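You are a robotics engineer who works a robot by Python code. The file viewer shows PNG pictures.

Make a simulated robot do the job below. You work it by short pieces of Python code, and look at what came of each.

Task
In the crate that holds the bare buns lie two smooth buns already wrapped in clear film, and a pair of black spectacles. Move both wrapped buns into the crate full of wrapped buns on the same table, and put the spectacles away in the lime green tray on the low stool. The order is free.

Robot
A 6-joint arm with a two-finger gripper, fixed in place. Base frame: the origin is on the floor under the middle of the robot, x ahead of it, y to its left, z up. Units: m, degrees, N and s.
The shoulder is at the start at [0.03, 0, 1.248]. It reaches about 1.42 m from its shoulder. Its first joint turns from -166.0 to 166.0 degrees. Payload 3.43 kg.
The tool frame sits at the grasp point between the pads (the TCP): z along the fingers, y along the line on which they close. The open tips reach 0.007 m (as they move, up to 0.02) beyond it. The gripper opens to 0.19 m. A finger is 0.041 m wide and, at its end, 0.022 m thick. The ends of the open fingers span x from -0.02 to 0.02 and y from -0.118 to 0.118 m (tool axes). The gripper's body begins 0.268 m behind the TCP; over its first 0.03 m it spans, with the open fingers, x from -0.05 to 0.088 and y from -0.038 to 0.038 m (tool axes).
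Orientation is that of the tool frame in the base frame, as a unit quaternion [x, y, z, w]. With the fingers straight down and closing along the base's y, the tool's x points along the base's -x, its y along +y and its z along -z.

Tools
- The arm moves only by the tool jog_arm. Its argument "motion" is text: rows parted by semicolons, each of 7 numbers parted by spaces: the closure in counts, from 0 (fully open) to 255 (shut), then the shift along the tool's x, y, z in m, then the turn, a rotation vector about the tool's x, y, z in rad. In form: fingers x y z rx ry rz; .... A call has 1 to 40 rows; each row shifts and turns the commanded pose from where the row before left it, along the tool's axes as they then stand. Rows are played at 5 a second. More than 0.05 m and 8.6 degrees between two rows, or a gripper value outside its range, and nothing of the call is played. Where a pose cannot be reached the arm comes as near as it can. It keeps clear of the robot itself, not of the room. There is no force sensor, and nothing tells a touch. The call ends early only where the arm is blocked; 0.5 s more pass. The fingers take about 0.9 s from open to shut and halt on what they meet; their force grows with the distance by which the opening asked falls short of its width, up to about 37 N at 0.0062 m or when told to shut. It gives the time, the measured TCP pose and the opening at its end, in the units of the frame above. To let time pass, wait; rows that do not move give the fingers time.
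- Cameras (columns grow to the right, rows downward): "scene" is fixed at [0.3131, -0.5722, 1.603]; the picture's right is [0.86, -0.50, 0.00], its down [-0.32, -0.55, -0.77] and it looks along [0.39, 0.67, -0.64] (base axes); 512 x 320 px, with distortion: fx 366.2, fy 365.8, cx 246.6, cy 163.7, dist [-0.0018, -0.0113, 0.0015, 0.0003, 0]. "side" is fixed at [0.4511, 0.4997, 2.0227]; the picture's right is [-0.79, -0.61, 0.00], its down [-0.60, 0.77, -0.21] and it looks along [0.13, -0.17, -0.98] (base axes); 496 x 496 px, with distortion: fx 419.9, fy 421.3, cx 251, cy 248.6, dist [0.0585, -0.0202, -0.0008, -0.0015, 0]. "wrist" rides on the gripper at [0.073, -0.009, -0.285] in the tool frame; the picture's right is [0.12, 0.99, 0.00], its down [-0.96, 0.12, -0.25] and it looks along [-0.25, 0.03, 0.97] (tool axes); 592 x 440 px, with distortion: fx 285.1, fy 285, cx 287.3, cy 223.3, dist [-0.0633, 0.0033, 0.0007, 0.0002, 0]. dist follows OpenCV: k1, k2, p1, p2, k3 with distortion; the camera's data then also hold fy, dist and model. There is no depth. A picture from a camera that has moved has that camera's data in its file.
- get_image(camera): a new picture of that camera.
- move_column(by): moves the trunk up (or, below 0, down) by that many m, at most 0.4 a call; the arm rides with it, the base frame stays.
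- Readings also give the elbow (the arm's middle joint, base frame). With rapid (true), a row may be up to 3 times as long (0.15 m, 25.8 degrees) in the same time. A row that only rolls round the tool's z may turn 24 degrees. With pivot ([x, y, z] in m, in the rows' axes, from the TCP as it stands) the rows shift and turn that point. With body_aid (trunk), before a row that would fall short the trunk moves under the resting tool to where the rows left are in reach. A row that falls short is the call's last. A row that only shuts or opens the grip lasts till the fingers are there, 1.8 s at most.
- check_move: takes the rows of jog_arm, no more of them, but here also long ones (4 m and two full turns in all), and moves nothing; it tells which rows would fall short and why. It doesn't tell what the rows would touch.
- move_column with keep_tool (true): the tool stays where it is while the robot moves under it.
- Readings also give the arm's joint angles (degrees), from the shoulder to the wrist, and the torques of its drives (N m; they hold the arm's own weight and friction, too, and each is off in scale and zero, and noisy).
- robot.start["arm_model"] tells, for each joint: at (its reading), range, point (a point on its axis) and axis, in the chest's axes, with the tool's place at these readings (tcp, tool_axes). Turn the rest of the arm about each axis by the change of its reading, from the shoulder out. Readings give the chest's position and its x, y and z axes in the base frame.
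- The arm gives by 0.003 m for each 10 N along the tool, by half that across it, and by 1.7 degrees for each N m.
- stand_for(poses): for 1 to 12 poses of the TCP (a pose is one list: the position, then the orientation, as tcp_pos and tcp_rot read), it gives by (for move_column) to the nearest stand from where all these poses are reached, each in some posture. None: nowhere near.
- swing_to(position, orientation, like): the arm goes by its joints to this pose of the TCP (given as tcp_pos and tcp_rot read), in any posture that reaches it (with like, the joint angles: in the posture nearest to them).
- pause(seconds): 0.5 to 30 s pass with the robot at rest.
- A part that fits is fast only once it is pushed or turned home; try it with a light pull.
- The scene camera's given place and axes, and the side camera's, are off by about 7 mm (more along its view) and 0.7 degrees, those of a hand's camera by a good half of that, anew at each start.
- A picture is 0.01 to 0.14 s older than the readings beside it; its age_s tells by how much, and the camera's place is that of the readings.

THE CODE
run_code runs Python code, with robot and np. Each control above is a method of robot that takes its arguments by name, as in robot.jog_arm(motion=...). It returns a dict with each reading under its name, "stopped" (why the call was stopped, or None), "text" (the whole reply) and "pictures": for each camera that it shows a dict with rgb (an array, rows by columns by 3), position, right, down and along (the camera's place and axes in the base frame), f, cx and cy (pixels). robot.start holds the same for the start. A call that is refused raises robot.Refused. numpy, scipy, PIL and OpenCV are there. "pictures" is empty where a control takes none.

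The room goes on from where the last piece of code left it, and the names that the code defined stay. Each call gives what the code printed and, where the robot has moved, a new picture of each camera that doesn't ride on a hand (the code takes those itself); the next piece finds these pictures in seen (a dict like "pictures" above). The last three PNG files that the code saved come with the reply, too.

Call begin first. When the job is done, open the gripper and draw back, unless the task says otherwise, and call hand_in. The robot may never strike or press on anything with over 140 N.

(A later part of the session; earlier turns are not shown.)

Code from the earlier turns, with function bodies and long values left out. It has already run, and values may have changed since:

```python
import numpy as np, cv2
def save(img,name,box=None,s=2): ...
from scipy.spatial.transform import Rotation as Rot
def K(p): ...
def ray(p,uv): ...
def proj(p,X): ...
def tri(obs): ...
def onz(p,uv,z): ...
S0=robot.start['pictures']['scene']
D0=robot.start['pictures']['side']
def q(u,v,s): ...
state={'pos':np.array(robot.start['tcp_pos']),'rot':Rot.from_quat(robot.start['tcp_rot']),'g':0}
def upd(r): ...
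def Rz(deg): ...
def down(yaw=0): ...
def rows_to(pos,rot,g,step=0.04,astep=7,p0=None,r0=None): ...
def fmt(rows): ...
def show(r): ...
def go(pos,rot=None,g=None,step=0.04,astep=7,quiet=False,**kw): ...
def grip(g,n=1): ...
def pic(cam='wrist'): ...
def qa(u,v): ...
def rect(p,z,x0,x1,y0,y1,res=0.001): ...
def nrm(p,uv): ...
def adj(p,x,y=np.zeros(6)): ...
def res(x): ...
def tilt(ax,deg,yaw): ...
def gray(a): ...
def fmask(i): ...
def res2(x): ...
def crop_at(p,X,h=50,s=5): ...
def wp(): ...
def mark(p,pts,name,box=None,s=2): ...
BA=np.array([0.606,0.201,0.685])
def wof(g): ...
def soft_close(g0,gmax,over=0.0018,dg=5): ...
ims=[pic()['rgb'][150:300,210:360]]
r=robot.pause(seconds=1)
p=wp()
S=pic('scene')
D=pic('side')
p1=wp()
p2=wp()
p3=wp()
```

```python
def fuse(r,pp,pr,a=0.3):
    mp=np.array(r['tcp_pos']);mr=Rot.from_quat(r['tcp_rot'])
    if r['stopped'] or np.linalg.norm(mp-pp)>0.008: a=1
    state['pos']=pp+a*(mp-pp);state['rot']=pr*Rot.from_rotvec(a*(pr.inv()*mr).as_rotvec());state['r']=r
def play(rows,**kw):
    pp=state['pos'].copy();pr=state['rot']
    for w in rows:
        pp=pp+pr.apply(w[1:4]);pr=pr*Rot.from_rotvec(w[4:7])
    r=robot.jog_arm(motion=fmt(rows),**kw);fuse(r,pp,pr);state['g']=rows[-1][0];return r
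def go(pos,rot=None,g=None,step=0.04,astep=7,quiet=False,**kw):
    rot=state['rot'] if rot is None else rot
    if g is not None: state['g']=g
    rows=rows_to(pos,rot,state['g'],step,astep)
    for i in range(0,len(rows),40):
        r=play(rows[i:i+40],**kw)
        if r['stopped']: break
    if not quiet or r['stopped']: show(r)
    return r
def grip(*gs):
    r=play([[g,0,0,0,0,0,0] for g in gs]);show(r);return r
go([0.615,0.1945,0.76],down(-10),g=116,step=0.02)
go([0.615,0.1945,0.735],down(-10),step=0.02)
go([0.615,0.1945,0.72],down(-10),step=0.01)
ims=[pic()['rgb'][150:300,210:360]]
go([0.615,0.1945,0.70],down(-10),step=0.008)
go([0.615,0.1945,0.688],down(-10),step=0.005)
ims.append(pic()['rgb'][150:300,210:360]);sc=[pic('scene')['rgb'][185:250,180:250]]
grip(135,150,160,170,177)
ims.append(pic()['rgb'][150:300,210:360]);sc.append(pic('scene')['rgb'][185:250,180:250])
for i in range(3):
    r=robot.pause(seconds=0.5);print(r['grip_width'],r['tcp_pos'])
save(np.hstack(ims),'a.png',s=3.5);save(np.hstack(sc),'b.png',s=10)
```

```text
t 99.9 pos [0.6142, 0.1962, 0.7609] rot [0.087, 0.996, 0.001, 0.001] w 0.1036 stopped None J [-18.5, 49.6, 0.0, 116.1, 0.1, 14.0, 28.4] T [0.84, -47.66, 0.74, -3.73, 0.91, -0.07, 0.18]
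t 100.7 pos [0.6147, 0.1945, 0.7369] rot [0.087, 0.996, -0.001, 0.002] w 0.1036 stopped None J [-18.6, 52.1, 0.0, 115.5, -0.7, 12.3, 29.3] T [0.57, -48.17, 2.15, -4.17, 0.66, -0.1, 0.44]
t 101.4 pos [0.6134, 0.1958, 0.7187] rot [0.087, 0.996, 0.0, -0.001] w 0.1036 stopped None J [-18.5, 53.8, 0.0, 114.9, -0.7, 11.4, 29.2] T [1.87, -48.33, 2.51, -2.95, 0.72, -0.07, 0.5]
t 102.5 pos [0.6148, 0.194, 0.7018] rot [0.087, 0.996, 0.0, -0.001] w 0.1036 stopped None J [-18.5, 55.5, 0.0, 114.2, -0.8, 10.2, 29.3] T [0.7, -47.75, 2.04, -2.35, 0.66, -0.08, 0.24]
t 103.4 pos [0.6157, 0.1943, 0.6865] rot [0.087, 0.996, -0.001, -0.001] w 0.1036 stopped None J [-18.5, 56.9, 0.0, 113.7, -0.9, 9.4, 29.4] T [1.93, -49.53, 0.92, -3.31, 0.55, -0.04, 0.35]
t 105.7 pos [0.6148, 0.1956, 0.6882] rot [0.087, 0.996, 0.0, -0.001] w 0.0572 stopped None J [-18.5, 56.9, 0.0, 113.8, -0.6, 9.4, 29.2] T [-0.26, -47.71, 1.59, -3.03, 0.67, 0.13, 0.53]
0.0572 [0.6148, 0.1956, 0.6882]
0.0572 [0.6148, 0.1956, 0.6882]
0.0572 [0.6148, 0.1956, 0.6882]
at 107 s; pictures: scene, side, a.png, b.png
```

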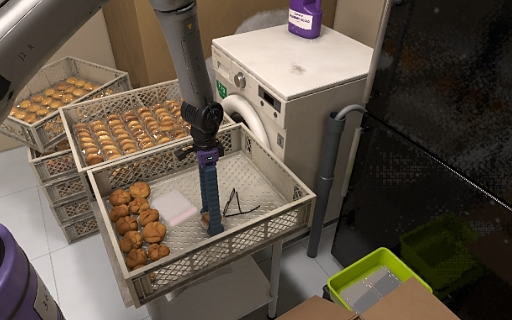

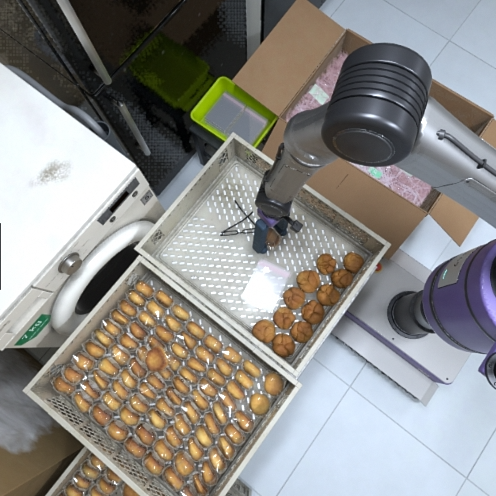

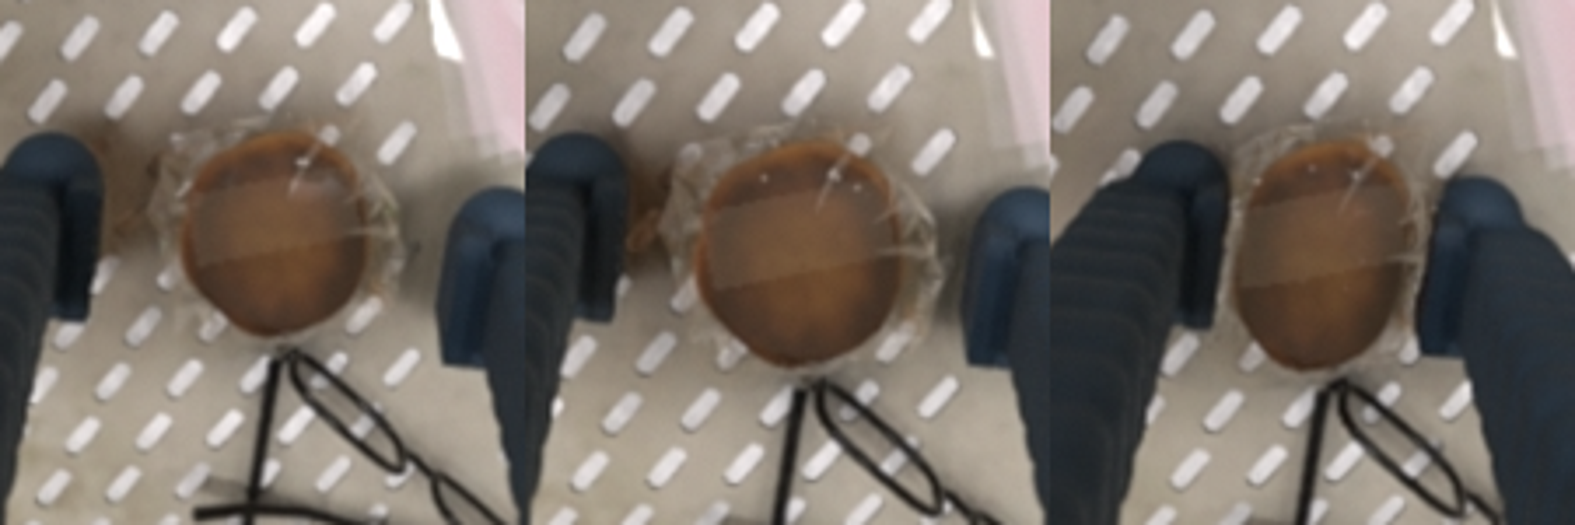

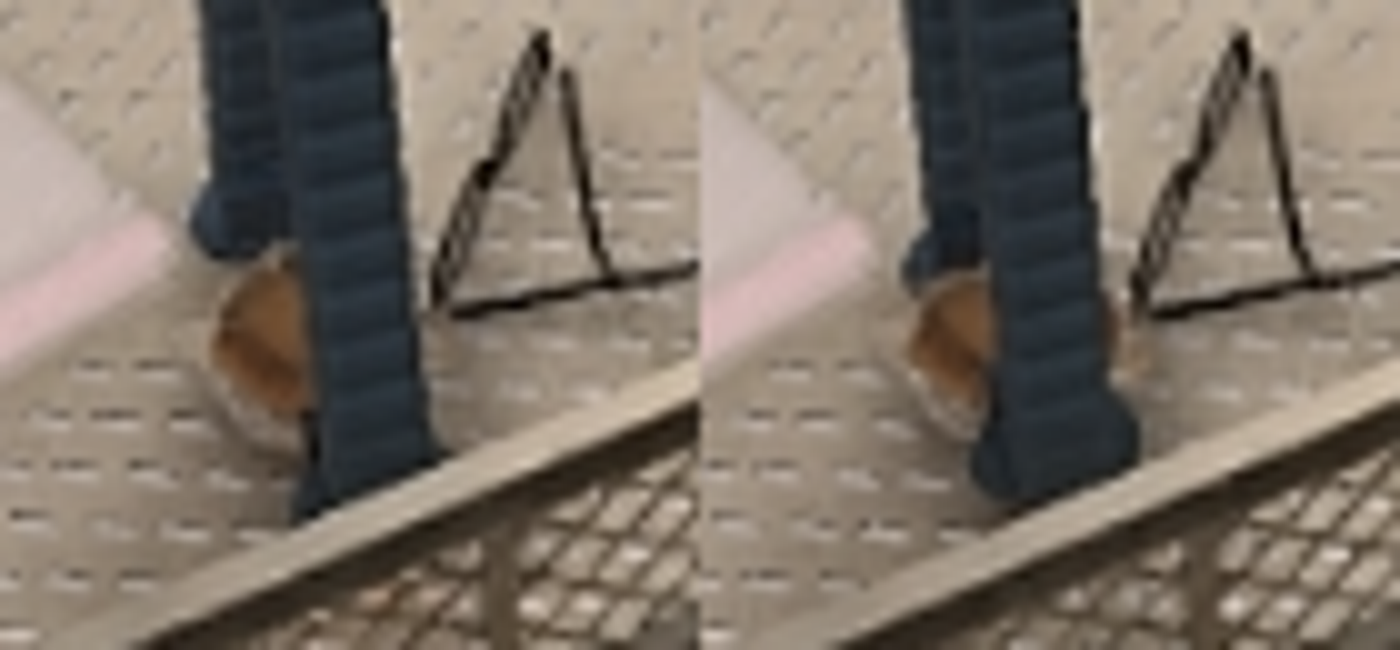

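```python
ims=[];sc=[]
for z,x in ((0.696,0.614),(0.712,0.612)):
    go([x,0.1945,z],down(-10),step=0.004)
    ims.append(pic()['rgb'][150:300,210:360]);sc.append(pic('scene')['rgb'][185:250,180:250])
r=robot.pause(seconds=2);show(r)
ims.append(pic()['rgb'][150:300,210:360])
save(np.hstack(ims),'a.png',s=3.5);save(np.hstack(sc),'b.png',s=10)
```

```text
t 108.3 pos [0.6133, 0.1945, 0.6942] rot [0.087, 0.996, 0.0, -0.001] w 0.0572 stopped None J [-18.5, 56.1, 0.0, 114.3, -0.7, 9.6, 29.2] T [-0.2, -49.64, 1.83, -3.49, 0.61, 0.18, 0.17]
t 109.6 pos [0.6113, 0.1953, 0.7119] rot [0.087, 0.996, 0.0, -0.001] w 0.0572 stopped None J [-18.6, 54.4, 0.0, 114.9, -0.7, 10.7, 29.2] T [0.04, -47.48, 0.73, -2.93, 0.64, 0.11, 0.4]
t 111.6 pos [0.6115, 0.1952, 0.7118] rot [0.087, 0.996, 0.0, -0.001] w 0.0572 stopped None J [-18.6, 54.4, 0.0, 114.9, -0.6, 10.7, 29.2] T [-1.08, -48.13, 1.12, -2.88, 0.71, 0.09, 0.31]
at 112 s; pictures: scene, side, a.png, b.png
```

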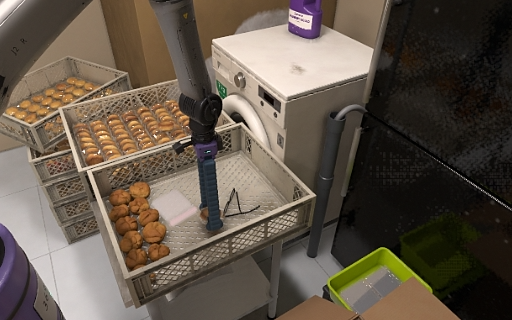

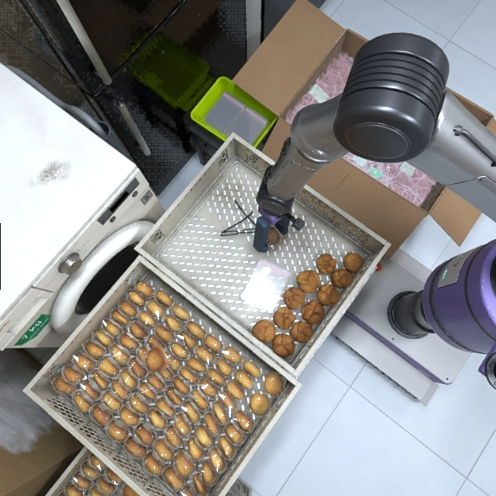

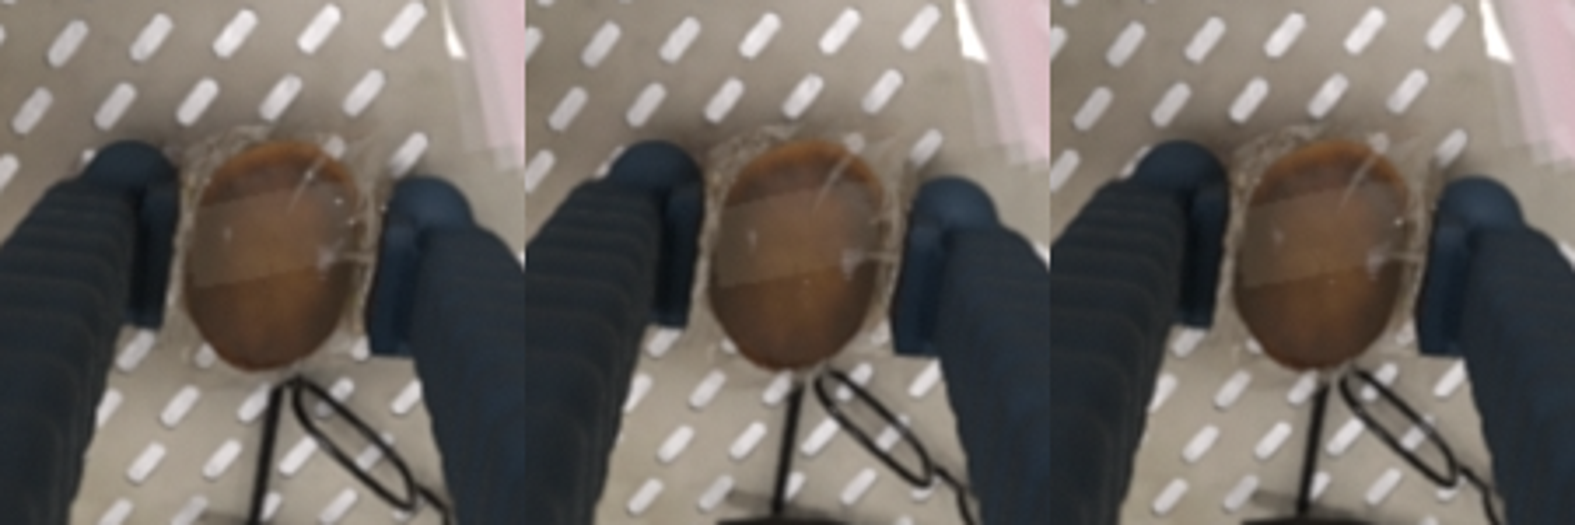

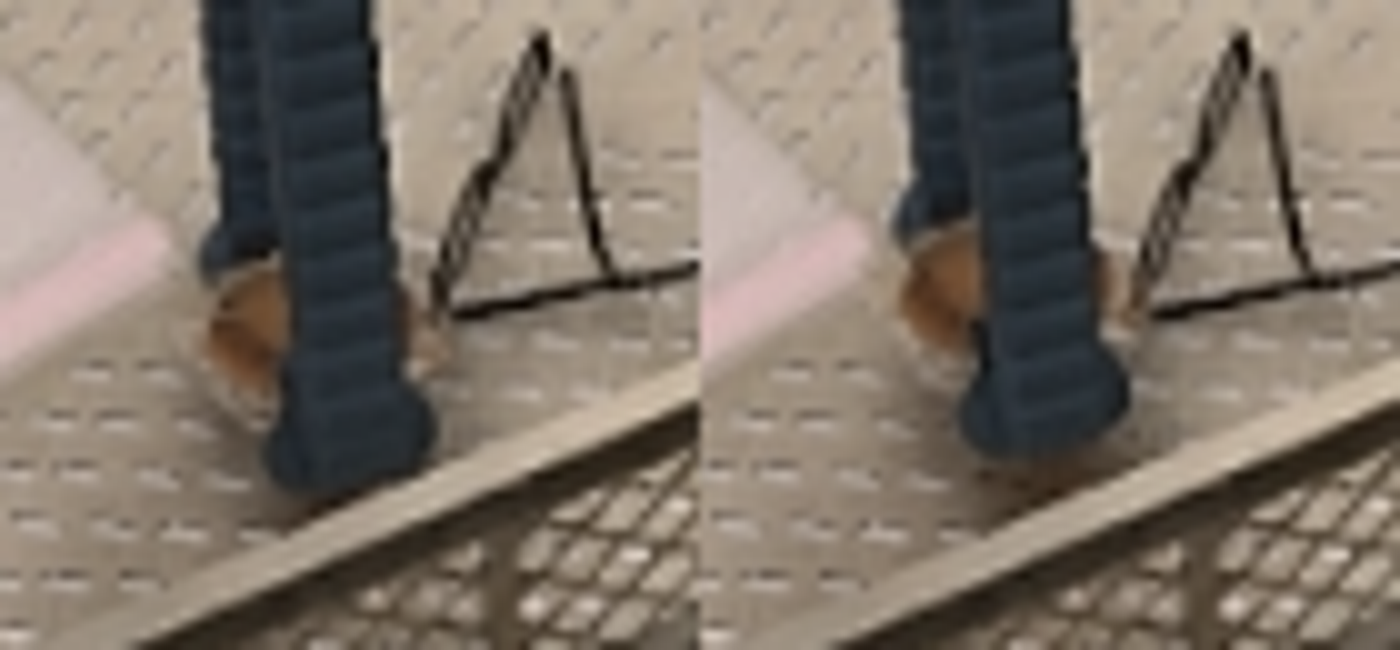

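```python
go([0.60,0.21,0.75],down(-10),step=0.012)
ims=[pic()['rgb'][150:300,210:360]]
go([0.57,0.40,0.865],down(0),step=0.018)
ims.append(pic()['rgb'][150:300,210:360])
save(np.hstack(ims),'a.png',s=3.5)
```

```text
t 112.8 pos [0.6006, 0.2078, 0.7504] rot [0.087, 0.996, 0.0, 0.0] w 0.0572 stopped None J [-20.2, 50.4, 0.0, 117.0, -0.8, 12.6, 31.0] T [0.09, -47.04, 1.53, -4.18, 0.64, -0.07, 0.46]
t 115.9 pos [0.5691, 0.3994, 0.8628] rot [0.0, 1.0, 0.0, -0.001] w 0.0572 stopped None J [-36.5, 43.0, 0.0, 107.8, 0.0, 29.2, 36.5] T [-0.28, -45.37, 1.04, -6.84, 0.22, -0.02, 0.57]
at 116 s; pictures: scene, side, a.png
```

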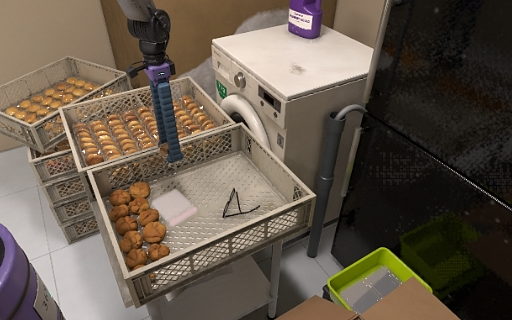

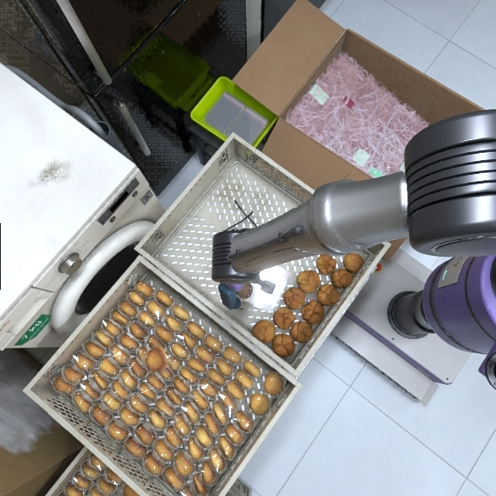

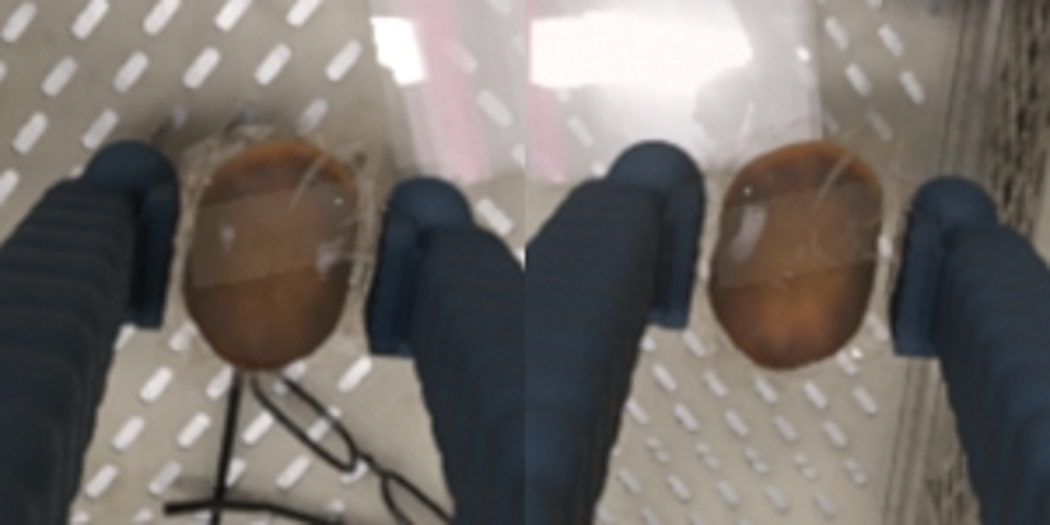

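```python
go([0.512,0.706,0.865],down(0),step=0.02)
go([0.512,0.706,0.78],down(0),step=0.015)
ims=[];sc=[]
for z in (0.763,0.757):
    go([0.512,0.706,z],down(0),step=0.005)
    ims.append(pic()['rgb'][150:300,210:360]);sc.append(pic('scene')['rgb'][100:160,100:180])
save(np.hstack(ims),'a.png',s=4);save(np.hstack(sc),'b.png',s=8)
```

```text
t 119.5 pos [0.5126, 0.7058, 0.8637] rot [0.002, 1.0, 0.0, 0.001] w 0.0572 stopped None J [-55.7, 56.2, 0.0, 74.6, -0.1, 49.1, 56.0] T [-1.01, -56.46, 1.11, -10.17, 0.8, 0.32, 0.44]
t 121.1 pos [0.5136, 0.706, 0.7798] rot [0.001, 1.0, 0.001, 0.001] w 0.0572 stopped None J [-55.6, 61.9, 0.0, 74.5, 0.1, 43.3, 55.7] T [-0.04, -57.76, 0.96, -10.69, 0.5, -0.09, 0.39]
t 122.6 pos [0.5129, 0.7051, 0.7618] rot [0.001, 1.0, 0.001, 0.0] w 0.0572 stopped None J [-55.7, 63.1, 0.0, 74.4, 0.1, 42.3, 55.7] T [0.91, -58.65, 1.14, -9.81, 0.6, 0.04, 0.21]
t 123.5 pos [0.5122, 0.7047, 0.7554] rot [0.001, 1.0, 0.002, 0.001] w 0.0572 stopped None J [-55.7, 63.6, 0.0, 74.3, 0.1, 41.8, 55.7] T [-0.2, -59.11, 1.53, -8.98, 0.71, 0.07, 0.36]
at 124 s; pictures: scene, side, a.png, b.png
```

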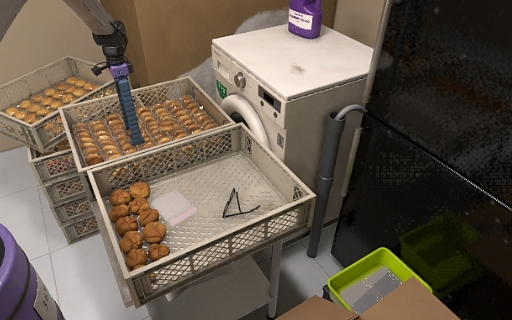

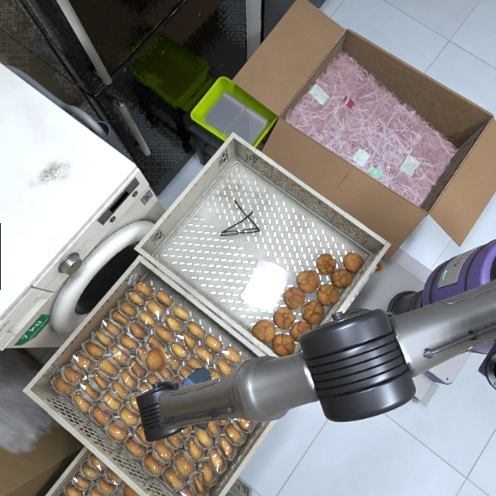

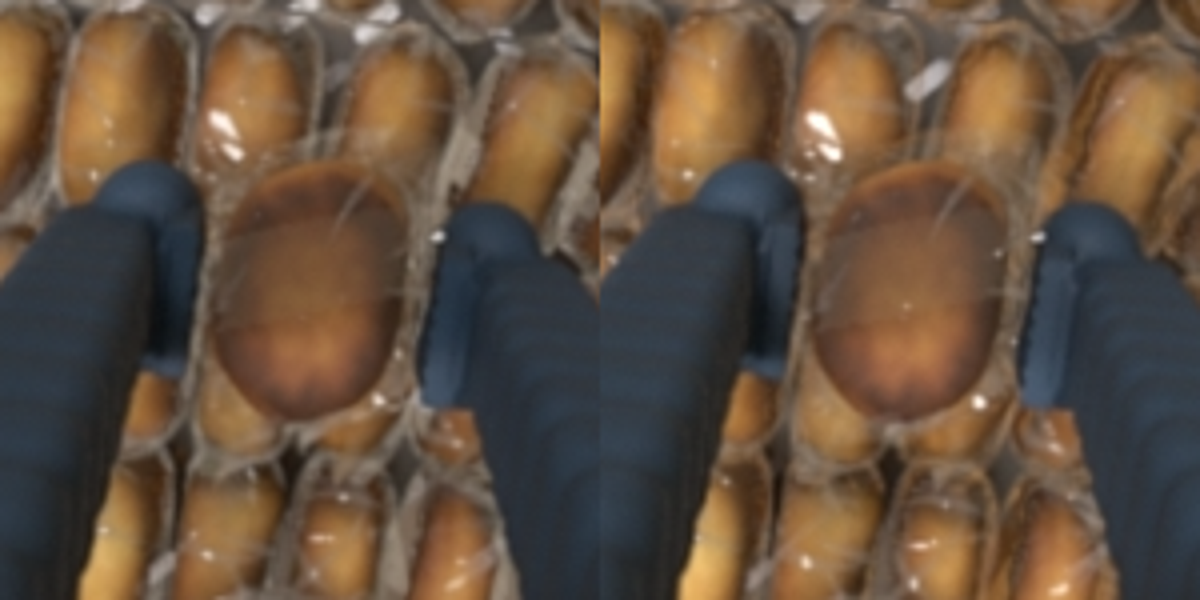

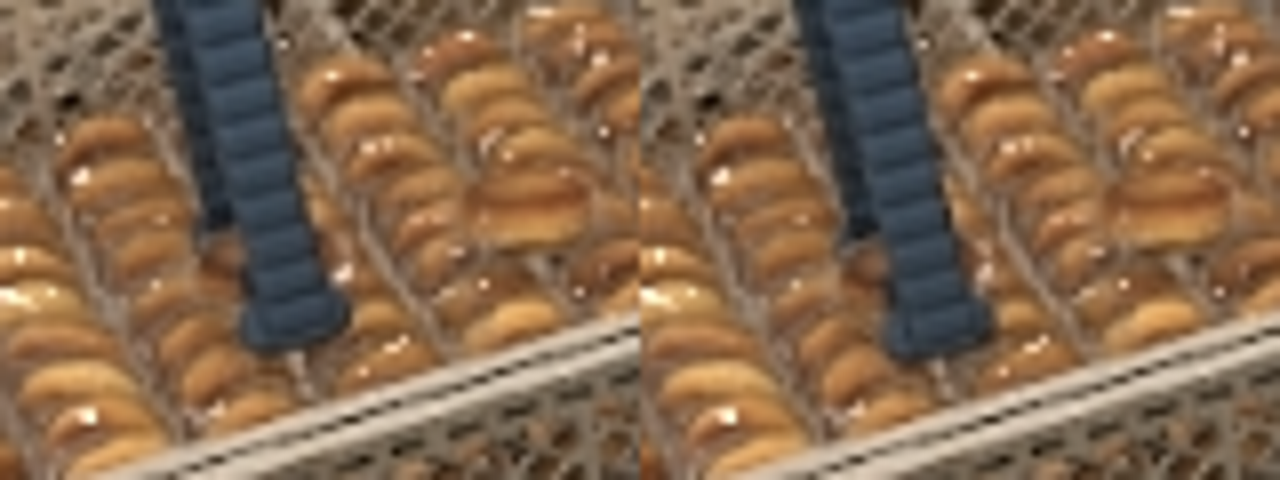

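```python
go([0.512,0.706,0.7555],down(0),step=0.005)
grip(170,163,156,148,138,125,115)
go([0.512,0.706,0.80],down(0),step=0.012)
go([0.56,0.706,0.88],down(0),step=0.03,g=60)
p=wp();save(p['rgb'],'a.png')
save(pic('scene')['rgb'][70:180,50:240],'b.png',s=6)
```

```text
t 125.0 pos [0.5125, 0.7049, 0.7559] rot [-0.001, 1.0, 0.0, 0.001] w 0.0572 stopped None J [-55.8, 63.7, 0.0, 73.8, -0.2, 42.5, 55.8] T [-0.02, -58.85, 1.59, -8.89, 0.73, -0.03, 0.28]
t 126.7 pos [0.5124, 0.7046, 0.7554] rot [-0.001, 1.0, -0.002, 0.0] w 0.1041 stopped None J [-55.7, 63.9, 0.0, 73.6, 0.0, 42.8, 55.5] T [-0.4, -58.66, 0.26, -10.8, 0.68, 0.06, 0.43]
t 128.0 pos [0.5112, 0.7066, 0.8001] rot [-0.001, 1.0, -0.002, 0.0] w 0.1036 stopped None J [-55.8, 60.7, 0.0, 74.1, 0.0, 45.4, 55.6] T [0.02, -58.57, 1.33, -10.06, 0.73, 0.09, 0.33]
t 129.2 pos [0.5599, 0.7072, 0.8788] rot [-0.001, 1.0, -0.002, -0.001] w 0.145 stopped None J [-53.2, 58.3, 0.0, 67.2, 0.0, 54.7, 52.9] T [2.08, -57.96, 1.41, -11.63, 0.59, 0.08, 0.41]
at 129 s; pictures: scene, side, a.png, b.png
```

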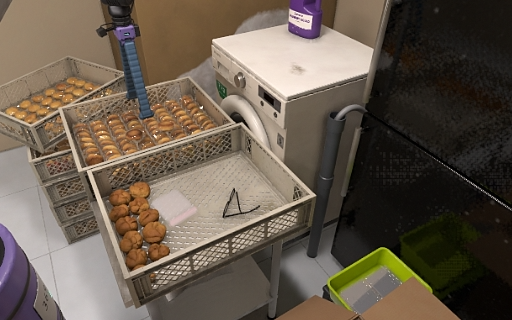

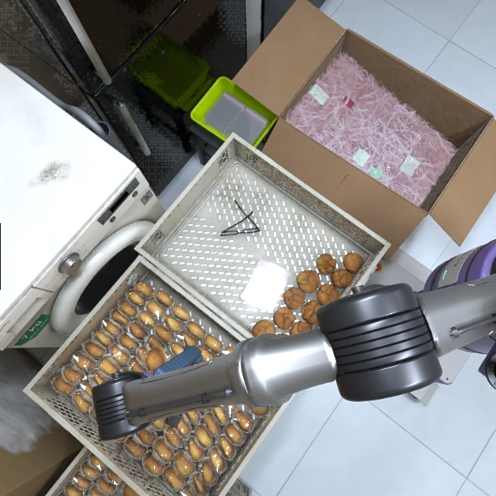

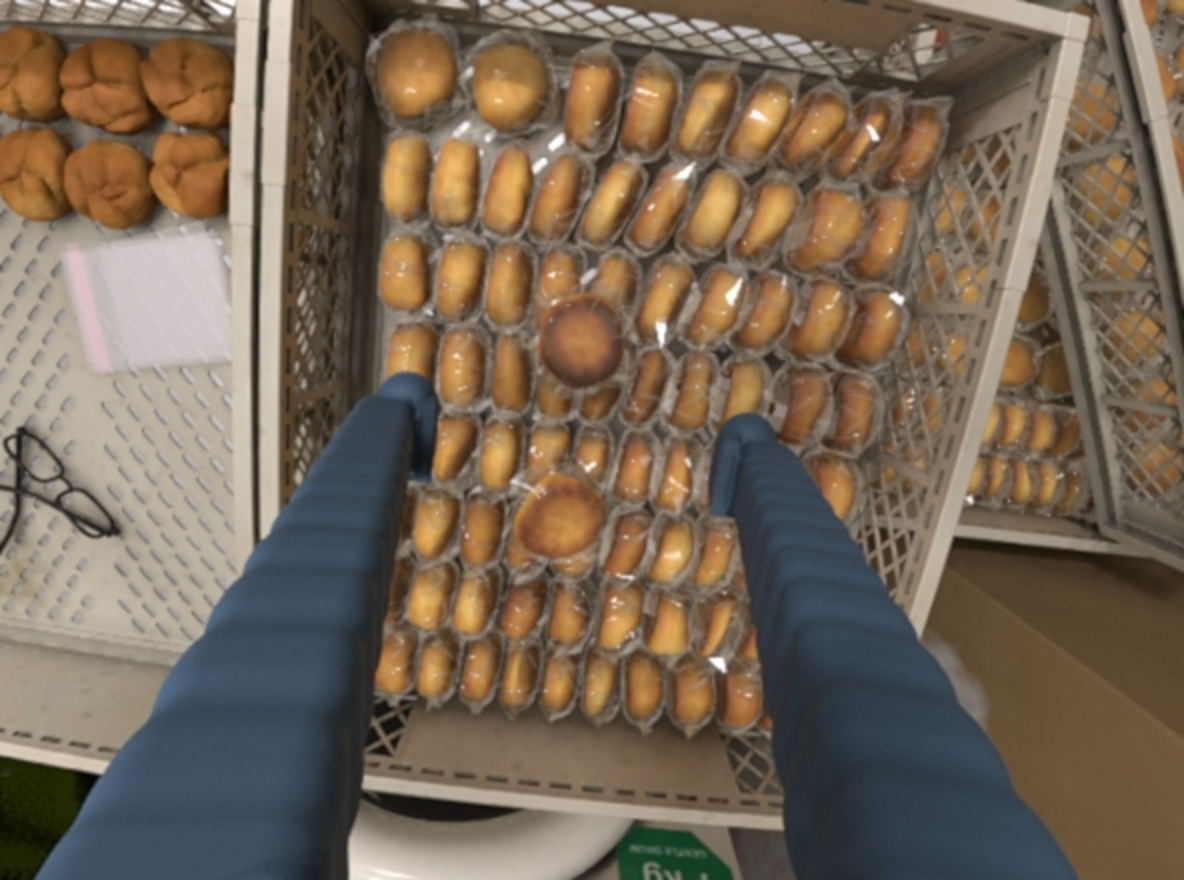

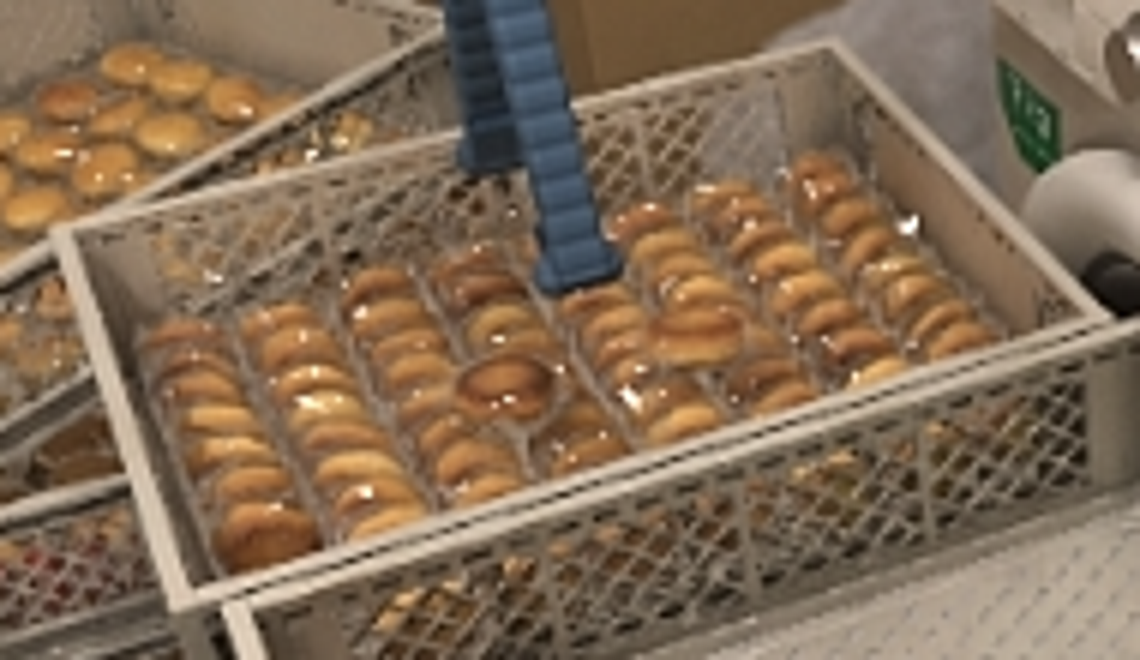

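```python
go([0.70,0.20,0.93],down(0),g=0)
go([0.85,-0.14,0.90],down(0))
T1=wp();save(T1['rgb'],'a.png')
def tl(deg,yaw=0,az=-9):
    ax=Rz(az).apply([0,-1,0]);return Rot.from_rotvec(ax*np.radians(deg))*down(yaw)
for x in (1.0,1.05,1.1):
    for d in (0,10,15,20,25):
        rr=robot.stand_for(poses=[[x,-0.16,0.39,*tl(d).as_quat()]])
        print(x,d,rr['text'][:150].replace('\n',' '))
```

```text
t 132.4 pos [0.6992, 0.2, 0.9291] rot [-0.004, 1.0, 0.003, -0.002] w 0.1898 stopped None J [-16.4, 39.6, 0.0, 102.5, 0.6, 37.9, 15.6] T [1.28, -46.08, 0.88, -8.89, 1.01, 0.16, -0.04]
t 134.8 pos [0.8492, -0.1374, 0.9009] rot [0.001, 1.0, 0.004, -0.003] w 0.1898 stopped None J [9.9, 51.9, 0.0, 78.7, 0.6, 49.7, -10.2] T [1.69, -54.46, 1.88, -11.58, 0.67, 0.26, 0.23]
1.0 0 by: None
1.0 10 by: -0.2
1.0 15 by: -0.2
1.0 20 by: -0.2
1.0 25 by: -0.2
1.05 0 by: None
1.05 10 by: None
1.05 15 by: None
1.05 20 by: -0.2
1.05 25 by: -0.2
1.1 0 by: None
1.1 10 by: None
1.1 15 by: None
1.1 20 by: None
1.1 25 by: -0.2
at 135 s; pictures: scene, side, a.png
```

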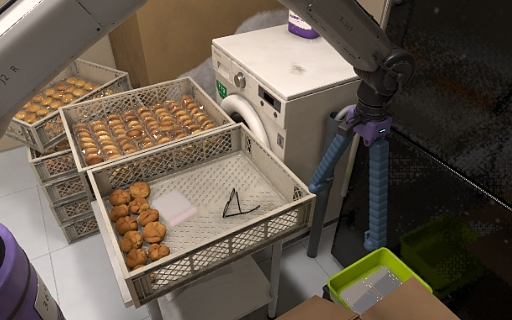

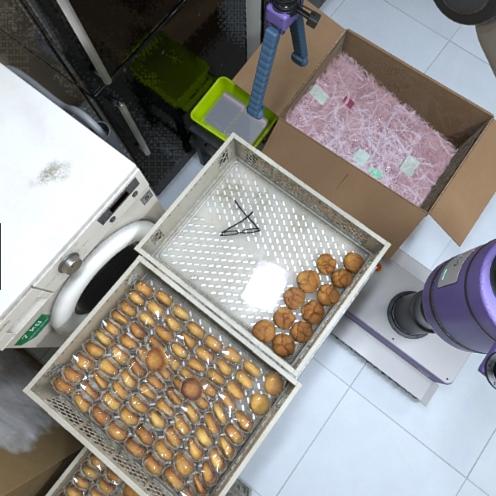

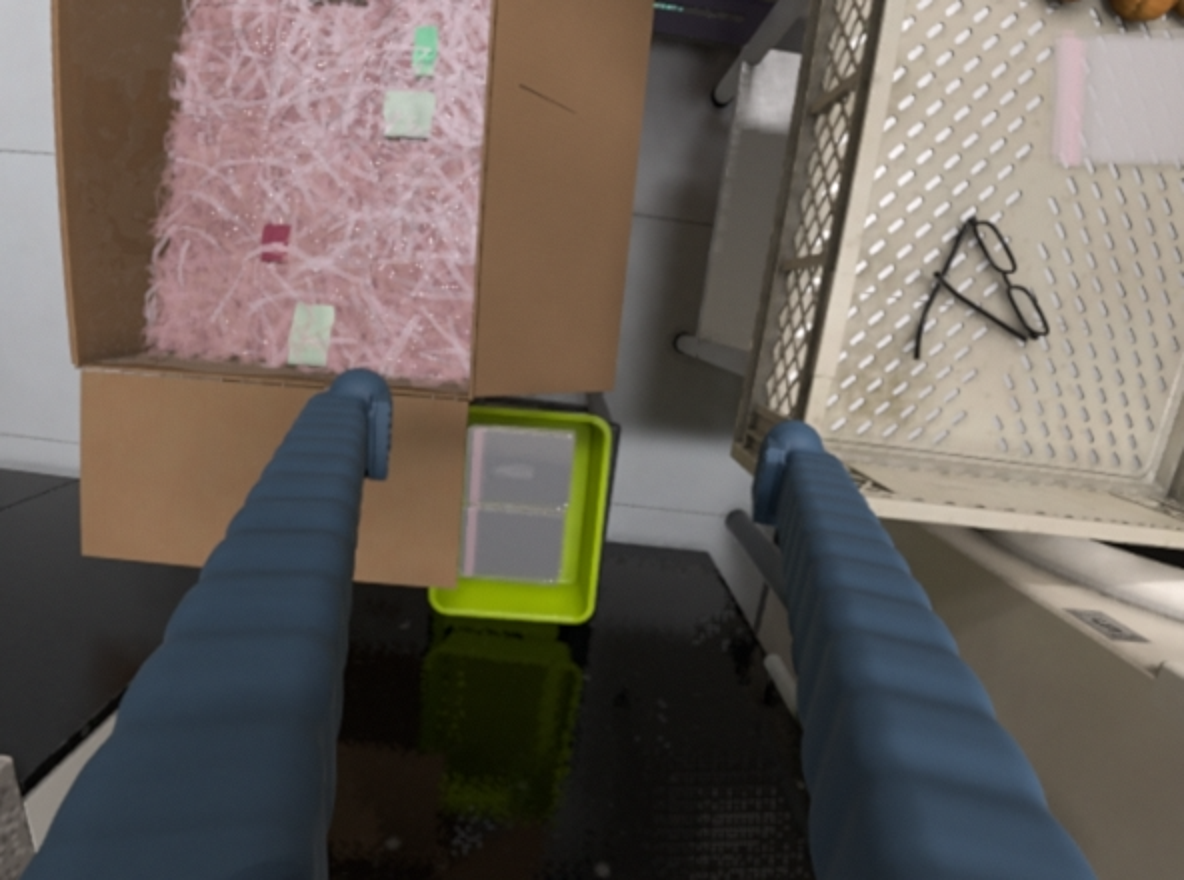

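```python
print('flap corner',onz(D0,q(1105,590,2.4),0.5),onz(D0,q(1025,512,2.4),0.5),onz(D0,q(1105,590,2.4),0.6))
for z in (0.6,0.8,1.0): print('body edge',z,onz(D0,q(1018,720,2.4),z))
r=robot.move_column(by=-0.11,keep_tool=True);upd(r);print(r['text'])
```

```text
flap corner [ 0.0541 -0.2431  0.5   ] [ 0.2173 -0.2741  0.5   ] [ 0.0802 -0.1943  0.6   ]
body edge 0.6 [0.0763 0.0373 0.6   ]
body edge 0.8 [0.129  0.1023 0.8   ]
body edge 1.0 [0.1817 0.1673 1.    ]
t: 137.1
tcp_pos: [0.8502, -0.1382, 0.9022]
tcp_rot: [0.002, 1.0, 0.0, 0.001]
grip_width: 0.1898
joint angles: [9.6, 45.6, 0.0, 75.6, 0.1, 58.7, -9.6]
joint torques: [1.07, -51.27, 0.7, -12.26, 0.72, 0.01, 0.39]
elbow: [0.4615, -0.0748, 1.5068]
trunk travel left (down, up): [-0.115, 0.325]
chest position: [0.0013, 0.0002, 1.1355]
chest axes: [[1.0, 0.0, -0.001], [0.0, 1.0, 0.0], [0.001, 0.0, 1.0]]
at 137 s; pictures: scene, side
```

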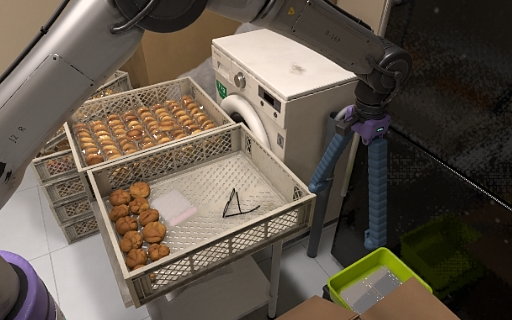

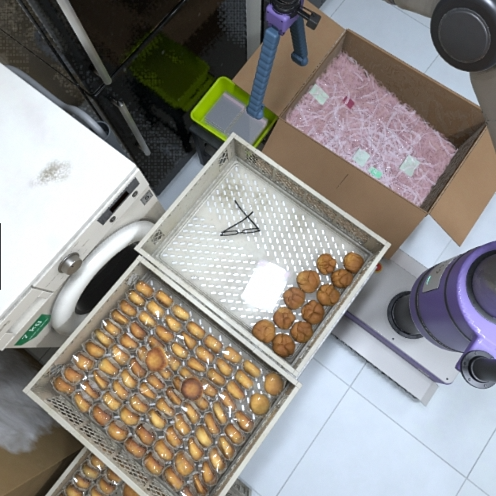

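```python
r=robot.move_column(by=-0.10,keep_tool=True);upd(r);print(r['text'])
go([0.93,-0.16,0.72],tl(10),g=60)
T2=wp();save(T2['rgb'],'a.png')
go([1.03,-0.14,0.66],tl(10),g=60,step=0.03)
T3=wp();save(T3['rgb'],'b.png')
print(state['r']['elbow'])
```

```text
t: 139.3
tcp_pos: [0.85, -0.1382, 0.9018]
tcp_rot: [0.002, 1.0, 0.0, 0.001]
grip_width: 0.1898
joint angles: [9.7, 41.7, 0.0, 69.8, 0.1, 68.3, -9.5]
joint torques: [0.69, -51.06, 1.7, -12.47, 0.78, 0.18, 0.28]
elbow: [0.4375, -0.0708, 1.4361]
trunk travel left (down, up): [-0.015, 0.425]
chest position: [0.0005, -0.0001, 1.0387]
chest axes: [[1.0, 0.0, -0.0011], [0.0, 1.0, 0.0], [0.0011, 0.0, 1.0]]
t 140.9 pos [0.9306, -0.1606, 0.7205] rot [-0.002, 0.996, -0.013, 0.085] w 0.1451 stopped None J [10.2, 51.5, 0.0, 76.2, 0.5, 42.2, -10.8] T [-0.36, -55.54, 2.14, -12.2, 0.82, 0.02, 0.42]
t 142.3 pos [1.0301, -0.1381, 0.6589] rot [-0.003, 0.996, -0.013, 0.084] w 0.1451 stopped None J [7.9, 65.5, 0.0, 53.0, -0.2, 51.6, -8.0] T [0.6, -62.85, 1.29, -12.91, 0.74, -0.15, 0.33]
[0.5618, -0.0757, 1.2335]
at 142 s; pictures: scene, side, a.png, b.png
```

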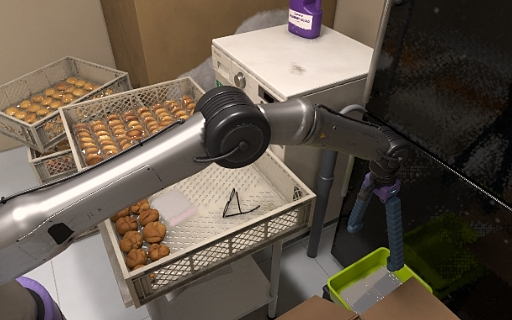

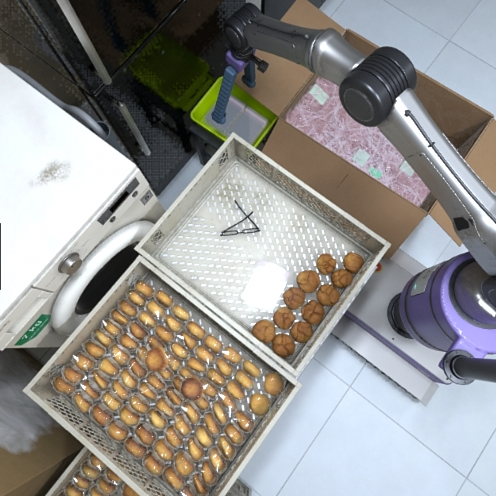

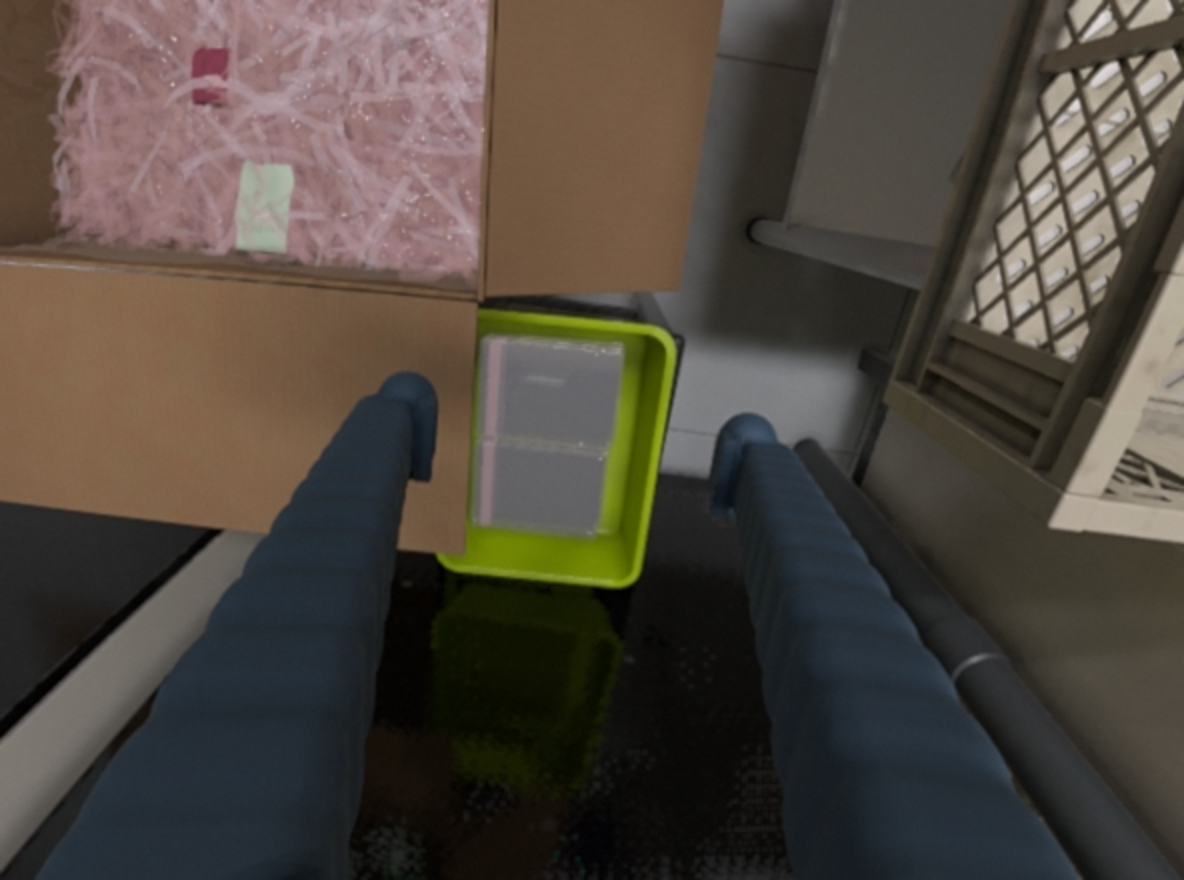

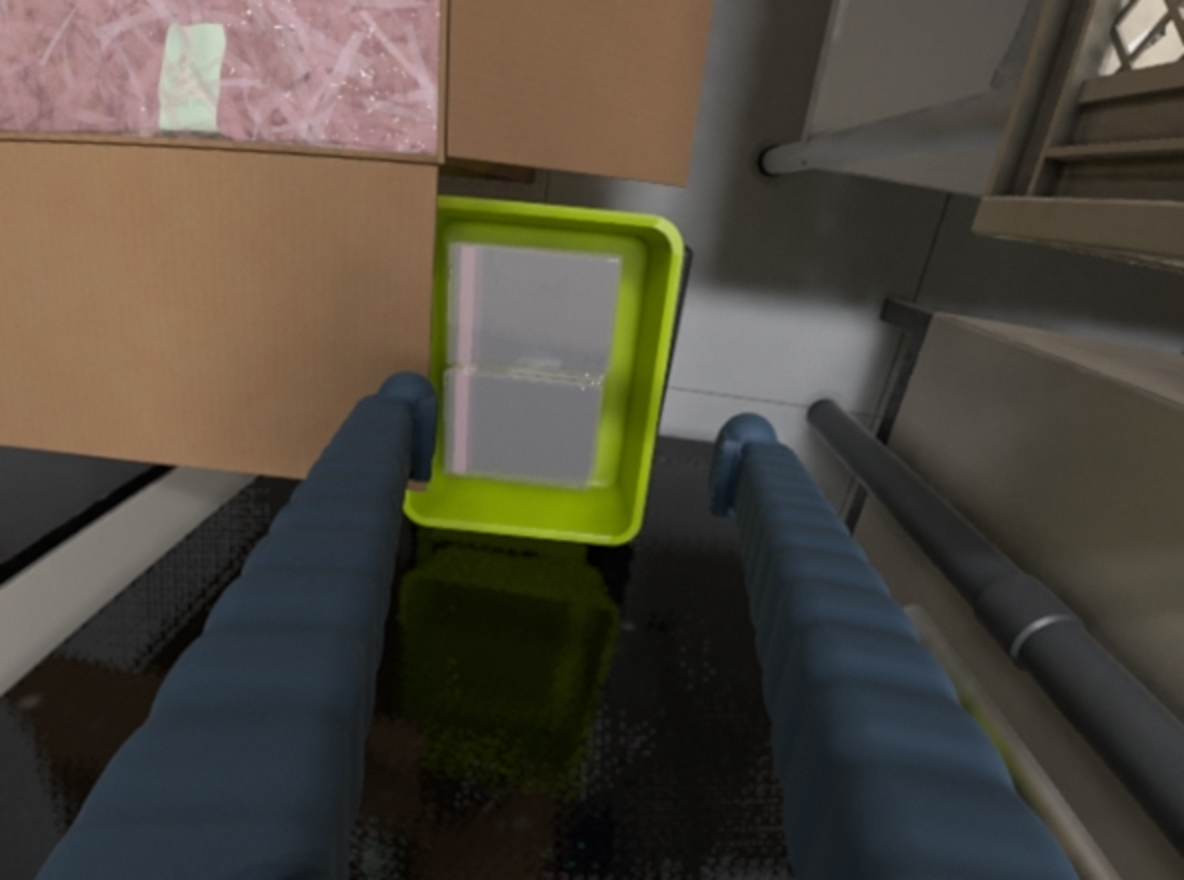

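```python
pts={
'bag near-left':[(T1,q(574,433,2)),(T2,q(623,346,2)),(T3,q(621,258,2))],
'bag far-left':[(T1,q(559,582,2)),(T2,q(596,534,2)),(T3,q(588,487,2))],
'pink near':[(T1,q(478,428,2)),(T2,q(496,339,2)),(T3,q(469,245,2))],
'pink mid':[(T1,q(473,505,2)),(T2,q(490,439,2)),(T3,q(463,370,2))],
'pink far':[(T1,q(470,576,2)),(T2,q(485,525,2)),(T3,q(459,474,2))],
'rim near-left':[(T1,q(607,419,2)),(T2,q(670,332,2)),(T3,q(677,226,2))],
'rim far-left':[(T1,q(588,620,2)),(T2,q(633,583,2)),(T3,q(633,540,2))],
'rim far-right':[(T1,q(434,609,2)),(T2,q(444,567,2)),(T3,q(412,521,2))],
'box corner':[(T1,q(470,400,2)),(T2,q(480,301,2)),(T3,q(441,164,2))],
'flap far':[(T1,q(456,587,2)),(T2,q(464,555,2)),(T3,q(427,490,2))],
'side flap':[(T1,q(613,389,2)),(T2,q(680,290,2)),(T3,q(686,185,2))],
'fridge foot':[(T1,q(620,545,2)),(T2,q(665,473,2)),(T3,q(665,437,2))],
}
for k,v in pts.items(): print(k,*tri(v))
print(onz(T3,q(665,437,2),0))
go([1.03,-0.20,0.66],tl(10),step=0.03);T4=wp()
save(np.hstack([rect(p,0.40,0.88,1.26,-0.33,-0.02) for p in(T2,T3,T4)]),'a.png',s=1.7)
save(pic('scene')['rgb'][220:320,310:450],'b.png',s=7)
```

```text
bag near-left [ 0.9568 -0.1167  0.379 ] [[0.4, -0.2], [-0.1, 0.3], [-0.5, -0.1]]
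bag far-left [ 1.1908 -0.1137  0.3913] [[-0.3, 0.1], [-0.1, 0.0], [0.6, -0.1]]
pink near [ 0.961  -0.2528  0.4019] [[0.4, -0.0], [-0.4, -0.1], [-0.1, 0.1]]
pink mid [ 1.0768 -0.2516  0.4018] [[0.1, 0.1], [-0.4, 0.0], [0.2, -0.1]]
pink far [ 1.1811 -0.2468  0.4192] [[-0.3, -0.2], [0.1, 0.3], [0.3, 0.0]]
rim near-left [ 0.9208 -0.0782  0.4404] [[0.1, 0.4], [0.1, -0.5], [-0.2, -0.1]]
rim far-left [ 1.2188 -0.0653  0.4428] [[0.2, -0.4], [-0.0, -0.1], [-0.3, 0.6]]
rim far-right [ 1.2299 -0.2897  0.442 ] [[0.6, 0.3], [-0.2, -0.5], [-0.6, 0.1]]
box corner [ 0.9002 -0.2492  0.5232] [[0.4, -0.1], [-0.2, -0.1], [-0.4, 0.2]]
flap far [ 1.1274 -0.2443  0.5548] [[0.3, -0.0], [0.3, -0.5], [-0.8, 0.6]]
side flap [ 0.8871 -0.0694  0.3866] [[0.5, 0.5], [-0.6, -0.5], [0.0, -0.3]]
fridge foot [1.2756 0.027  0.014 ] [[-0.5, -0.9], [-0.4, 0.1], [1.0, 1.0]]
[1.278  0.0253 0.    ]
t 143.4 pos [1.029, -0.1991, 0.66] rot [-0.002, 0.996, -0.011, 0.086] w 0.1451 stopped None J [11.6, 66.7, 0.0, 50.0, 0.9, 53.3, -12.3] T [0.79, -61.86, 1.35, -13.34, 0.85, -0.42, 0.34]
at 143 s; pictures: scene, side, a.png, b.png
```

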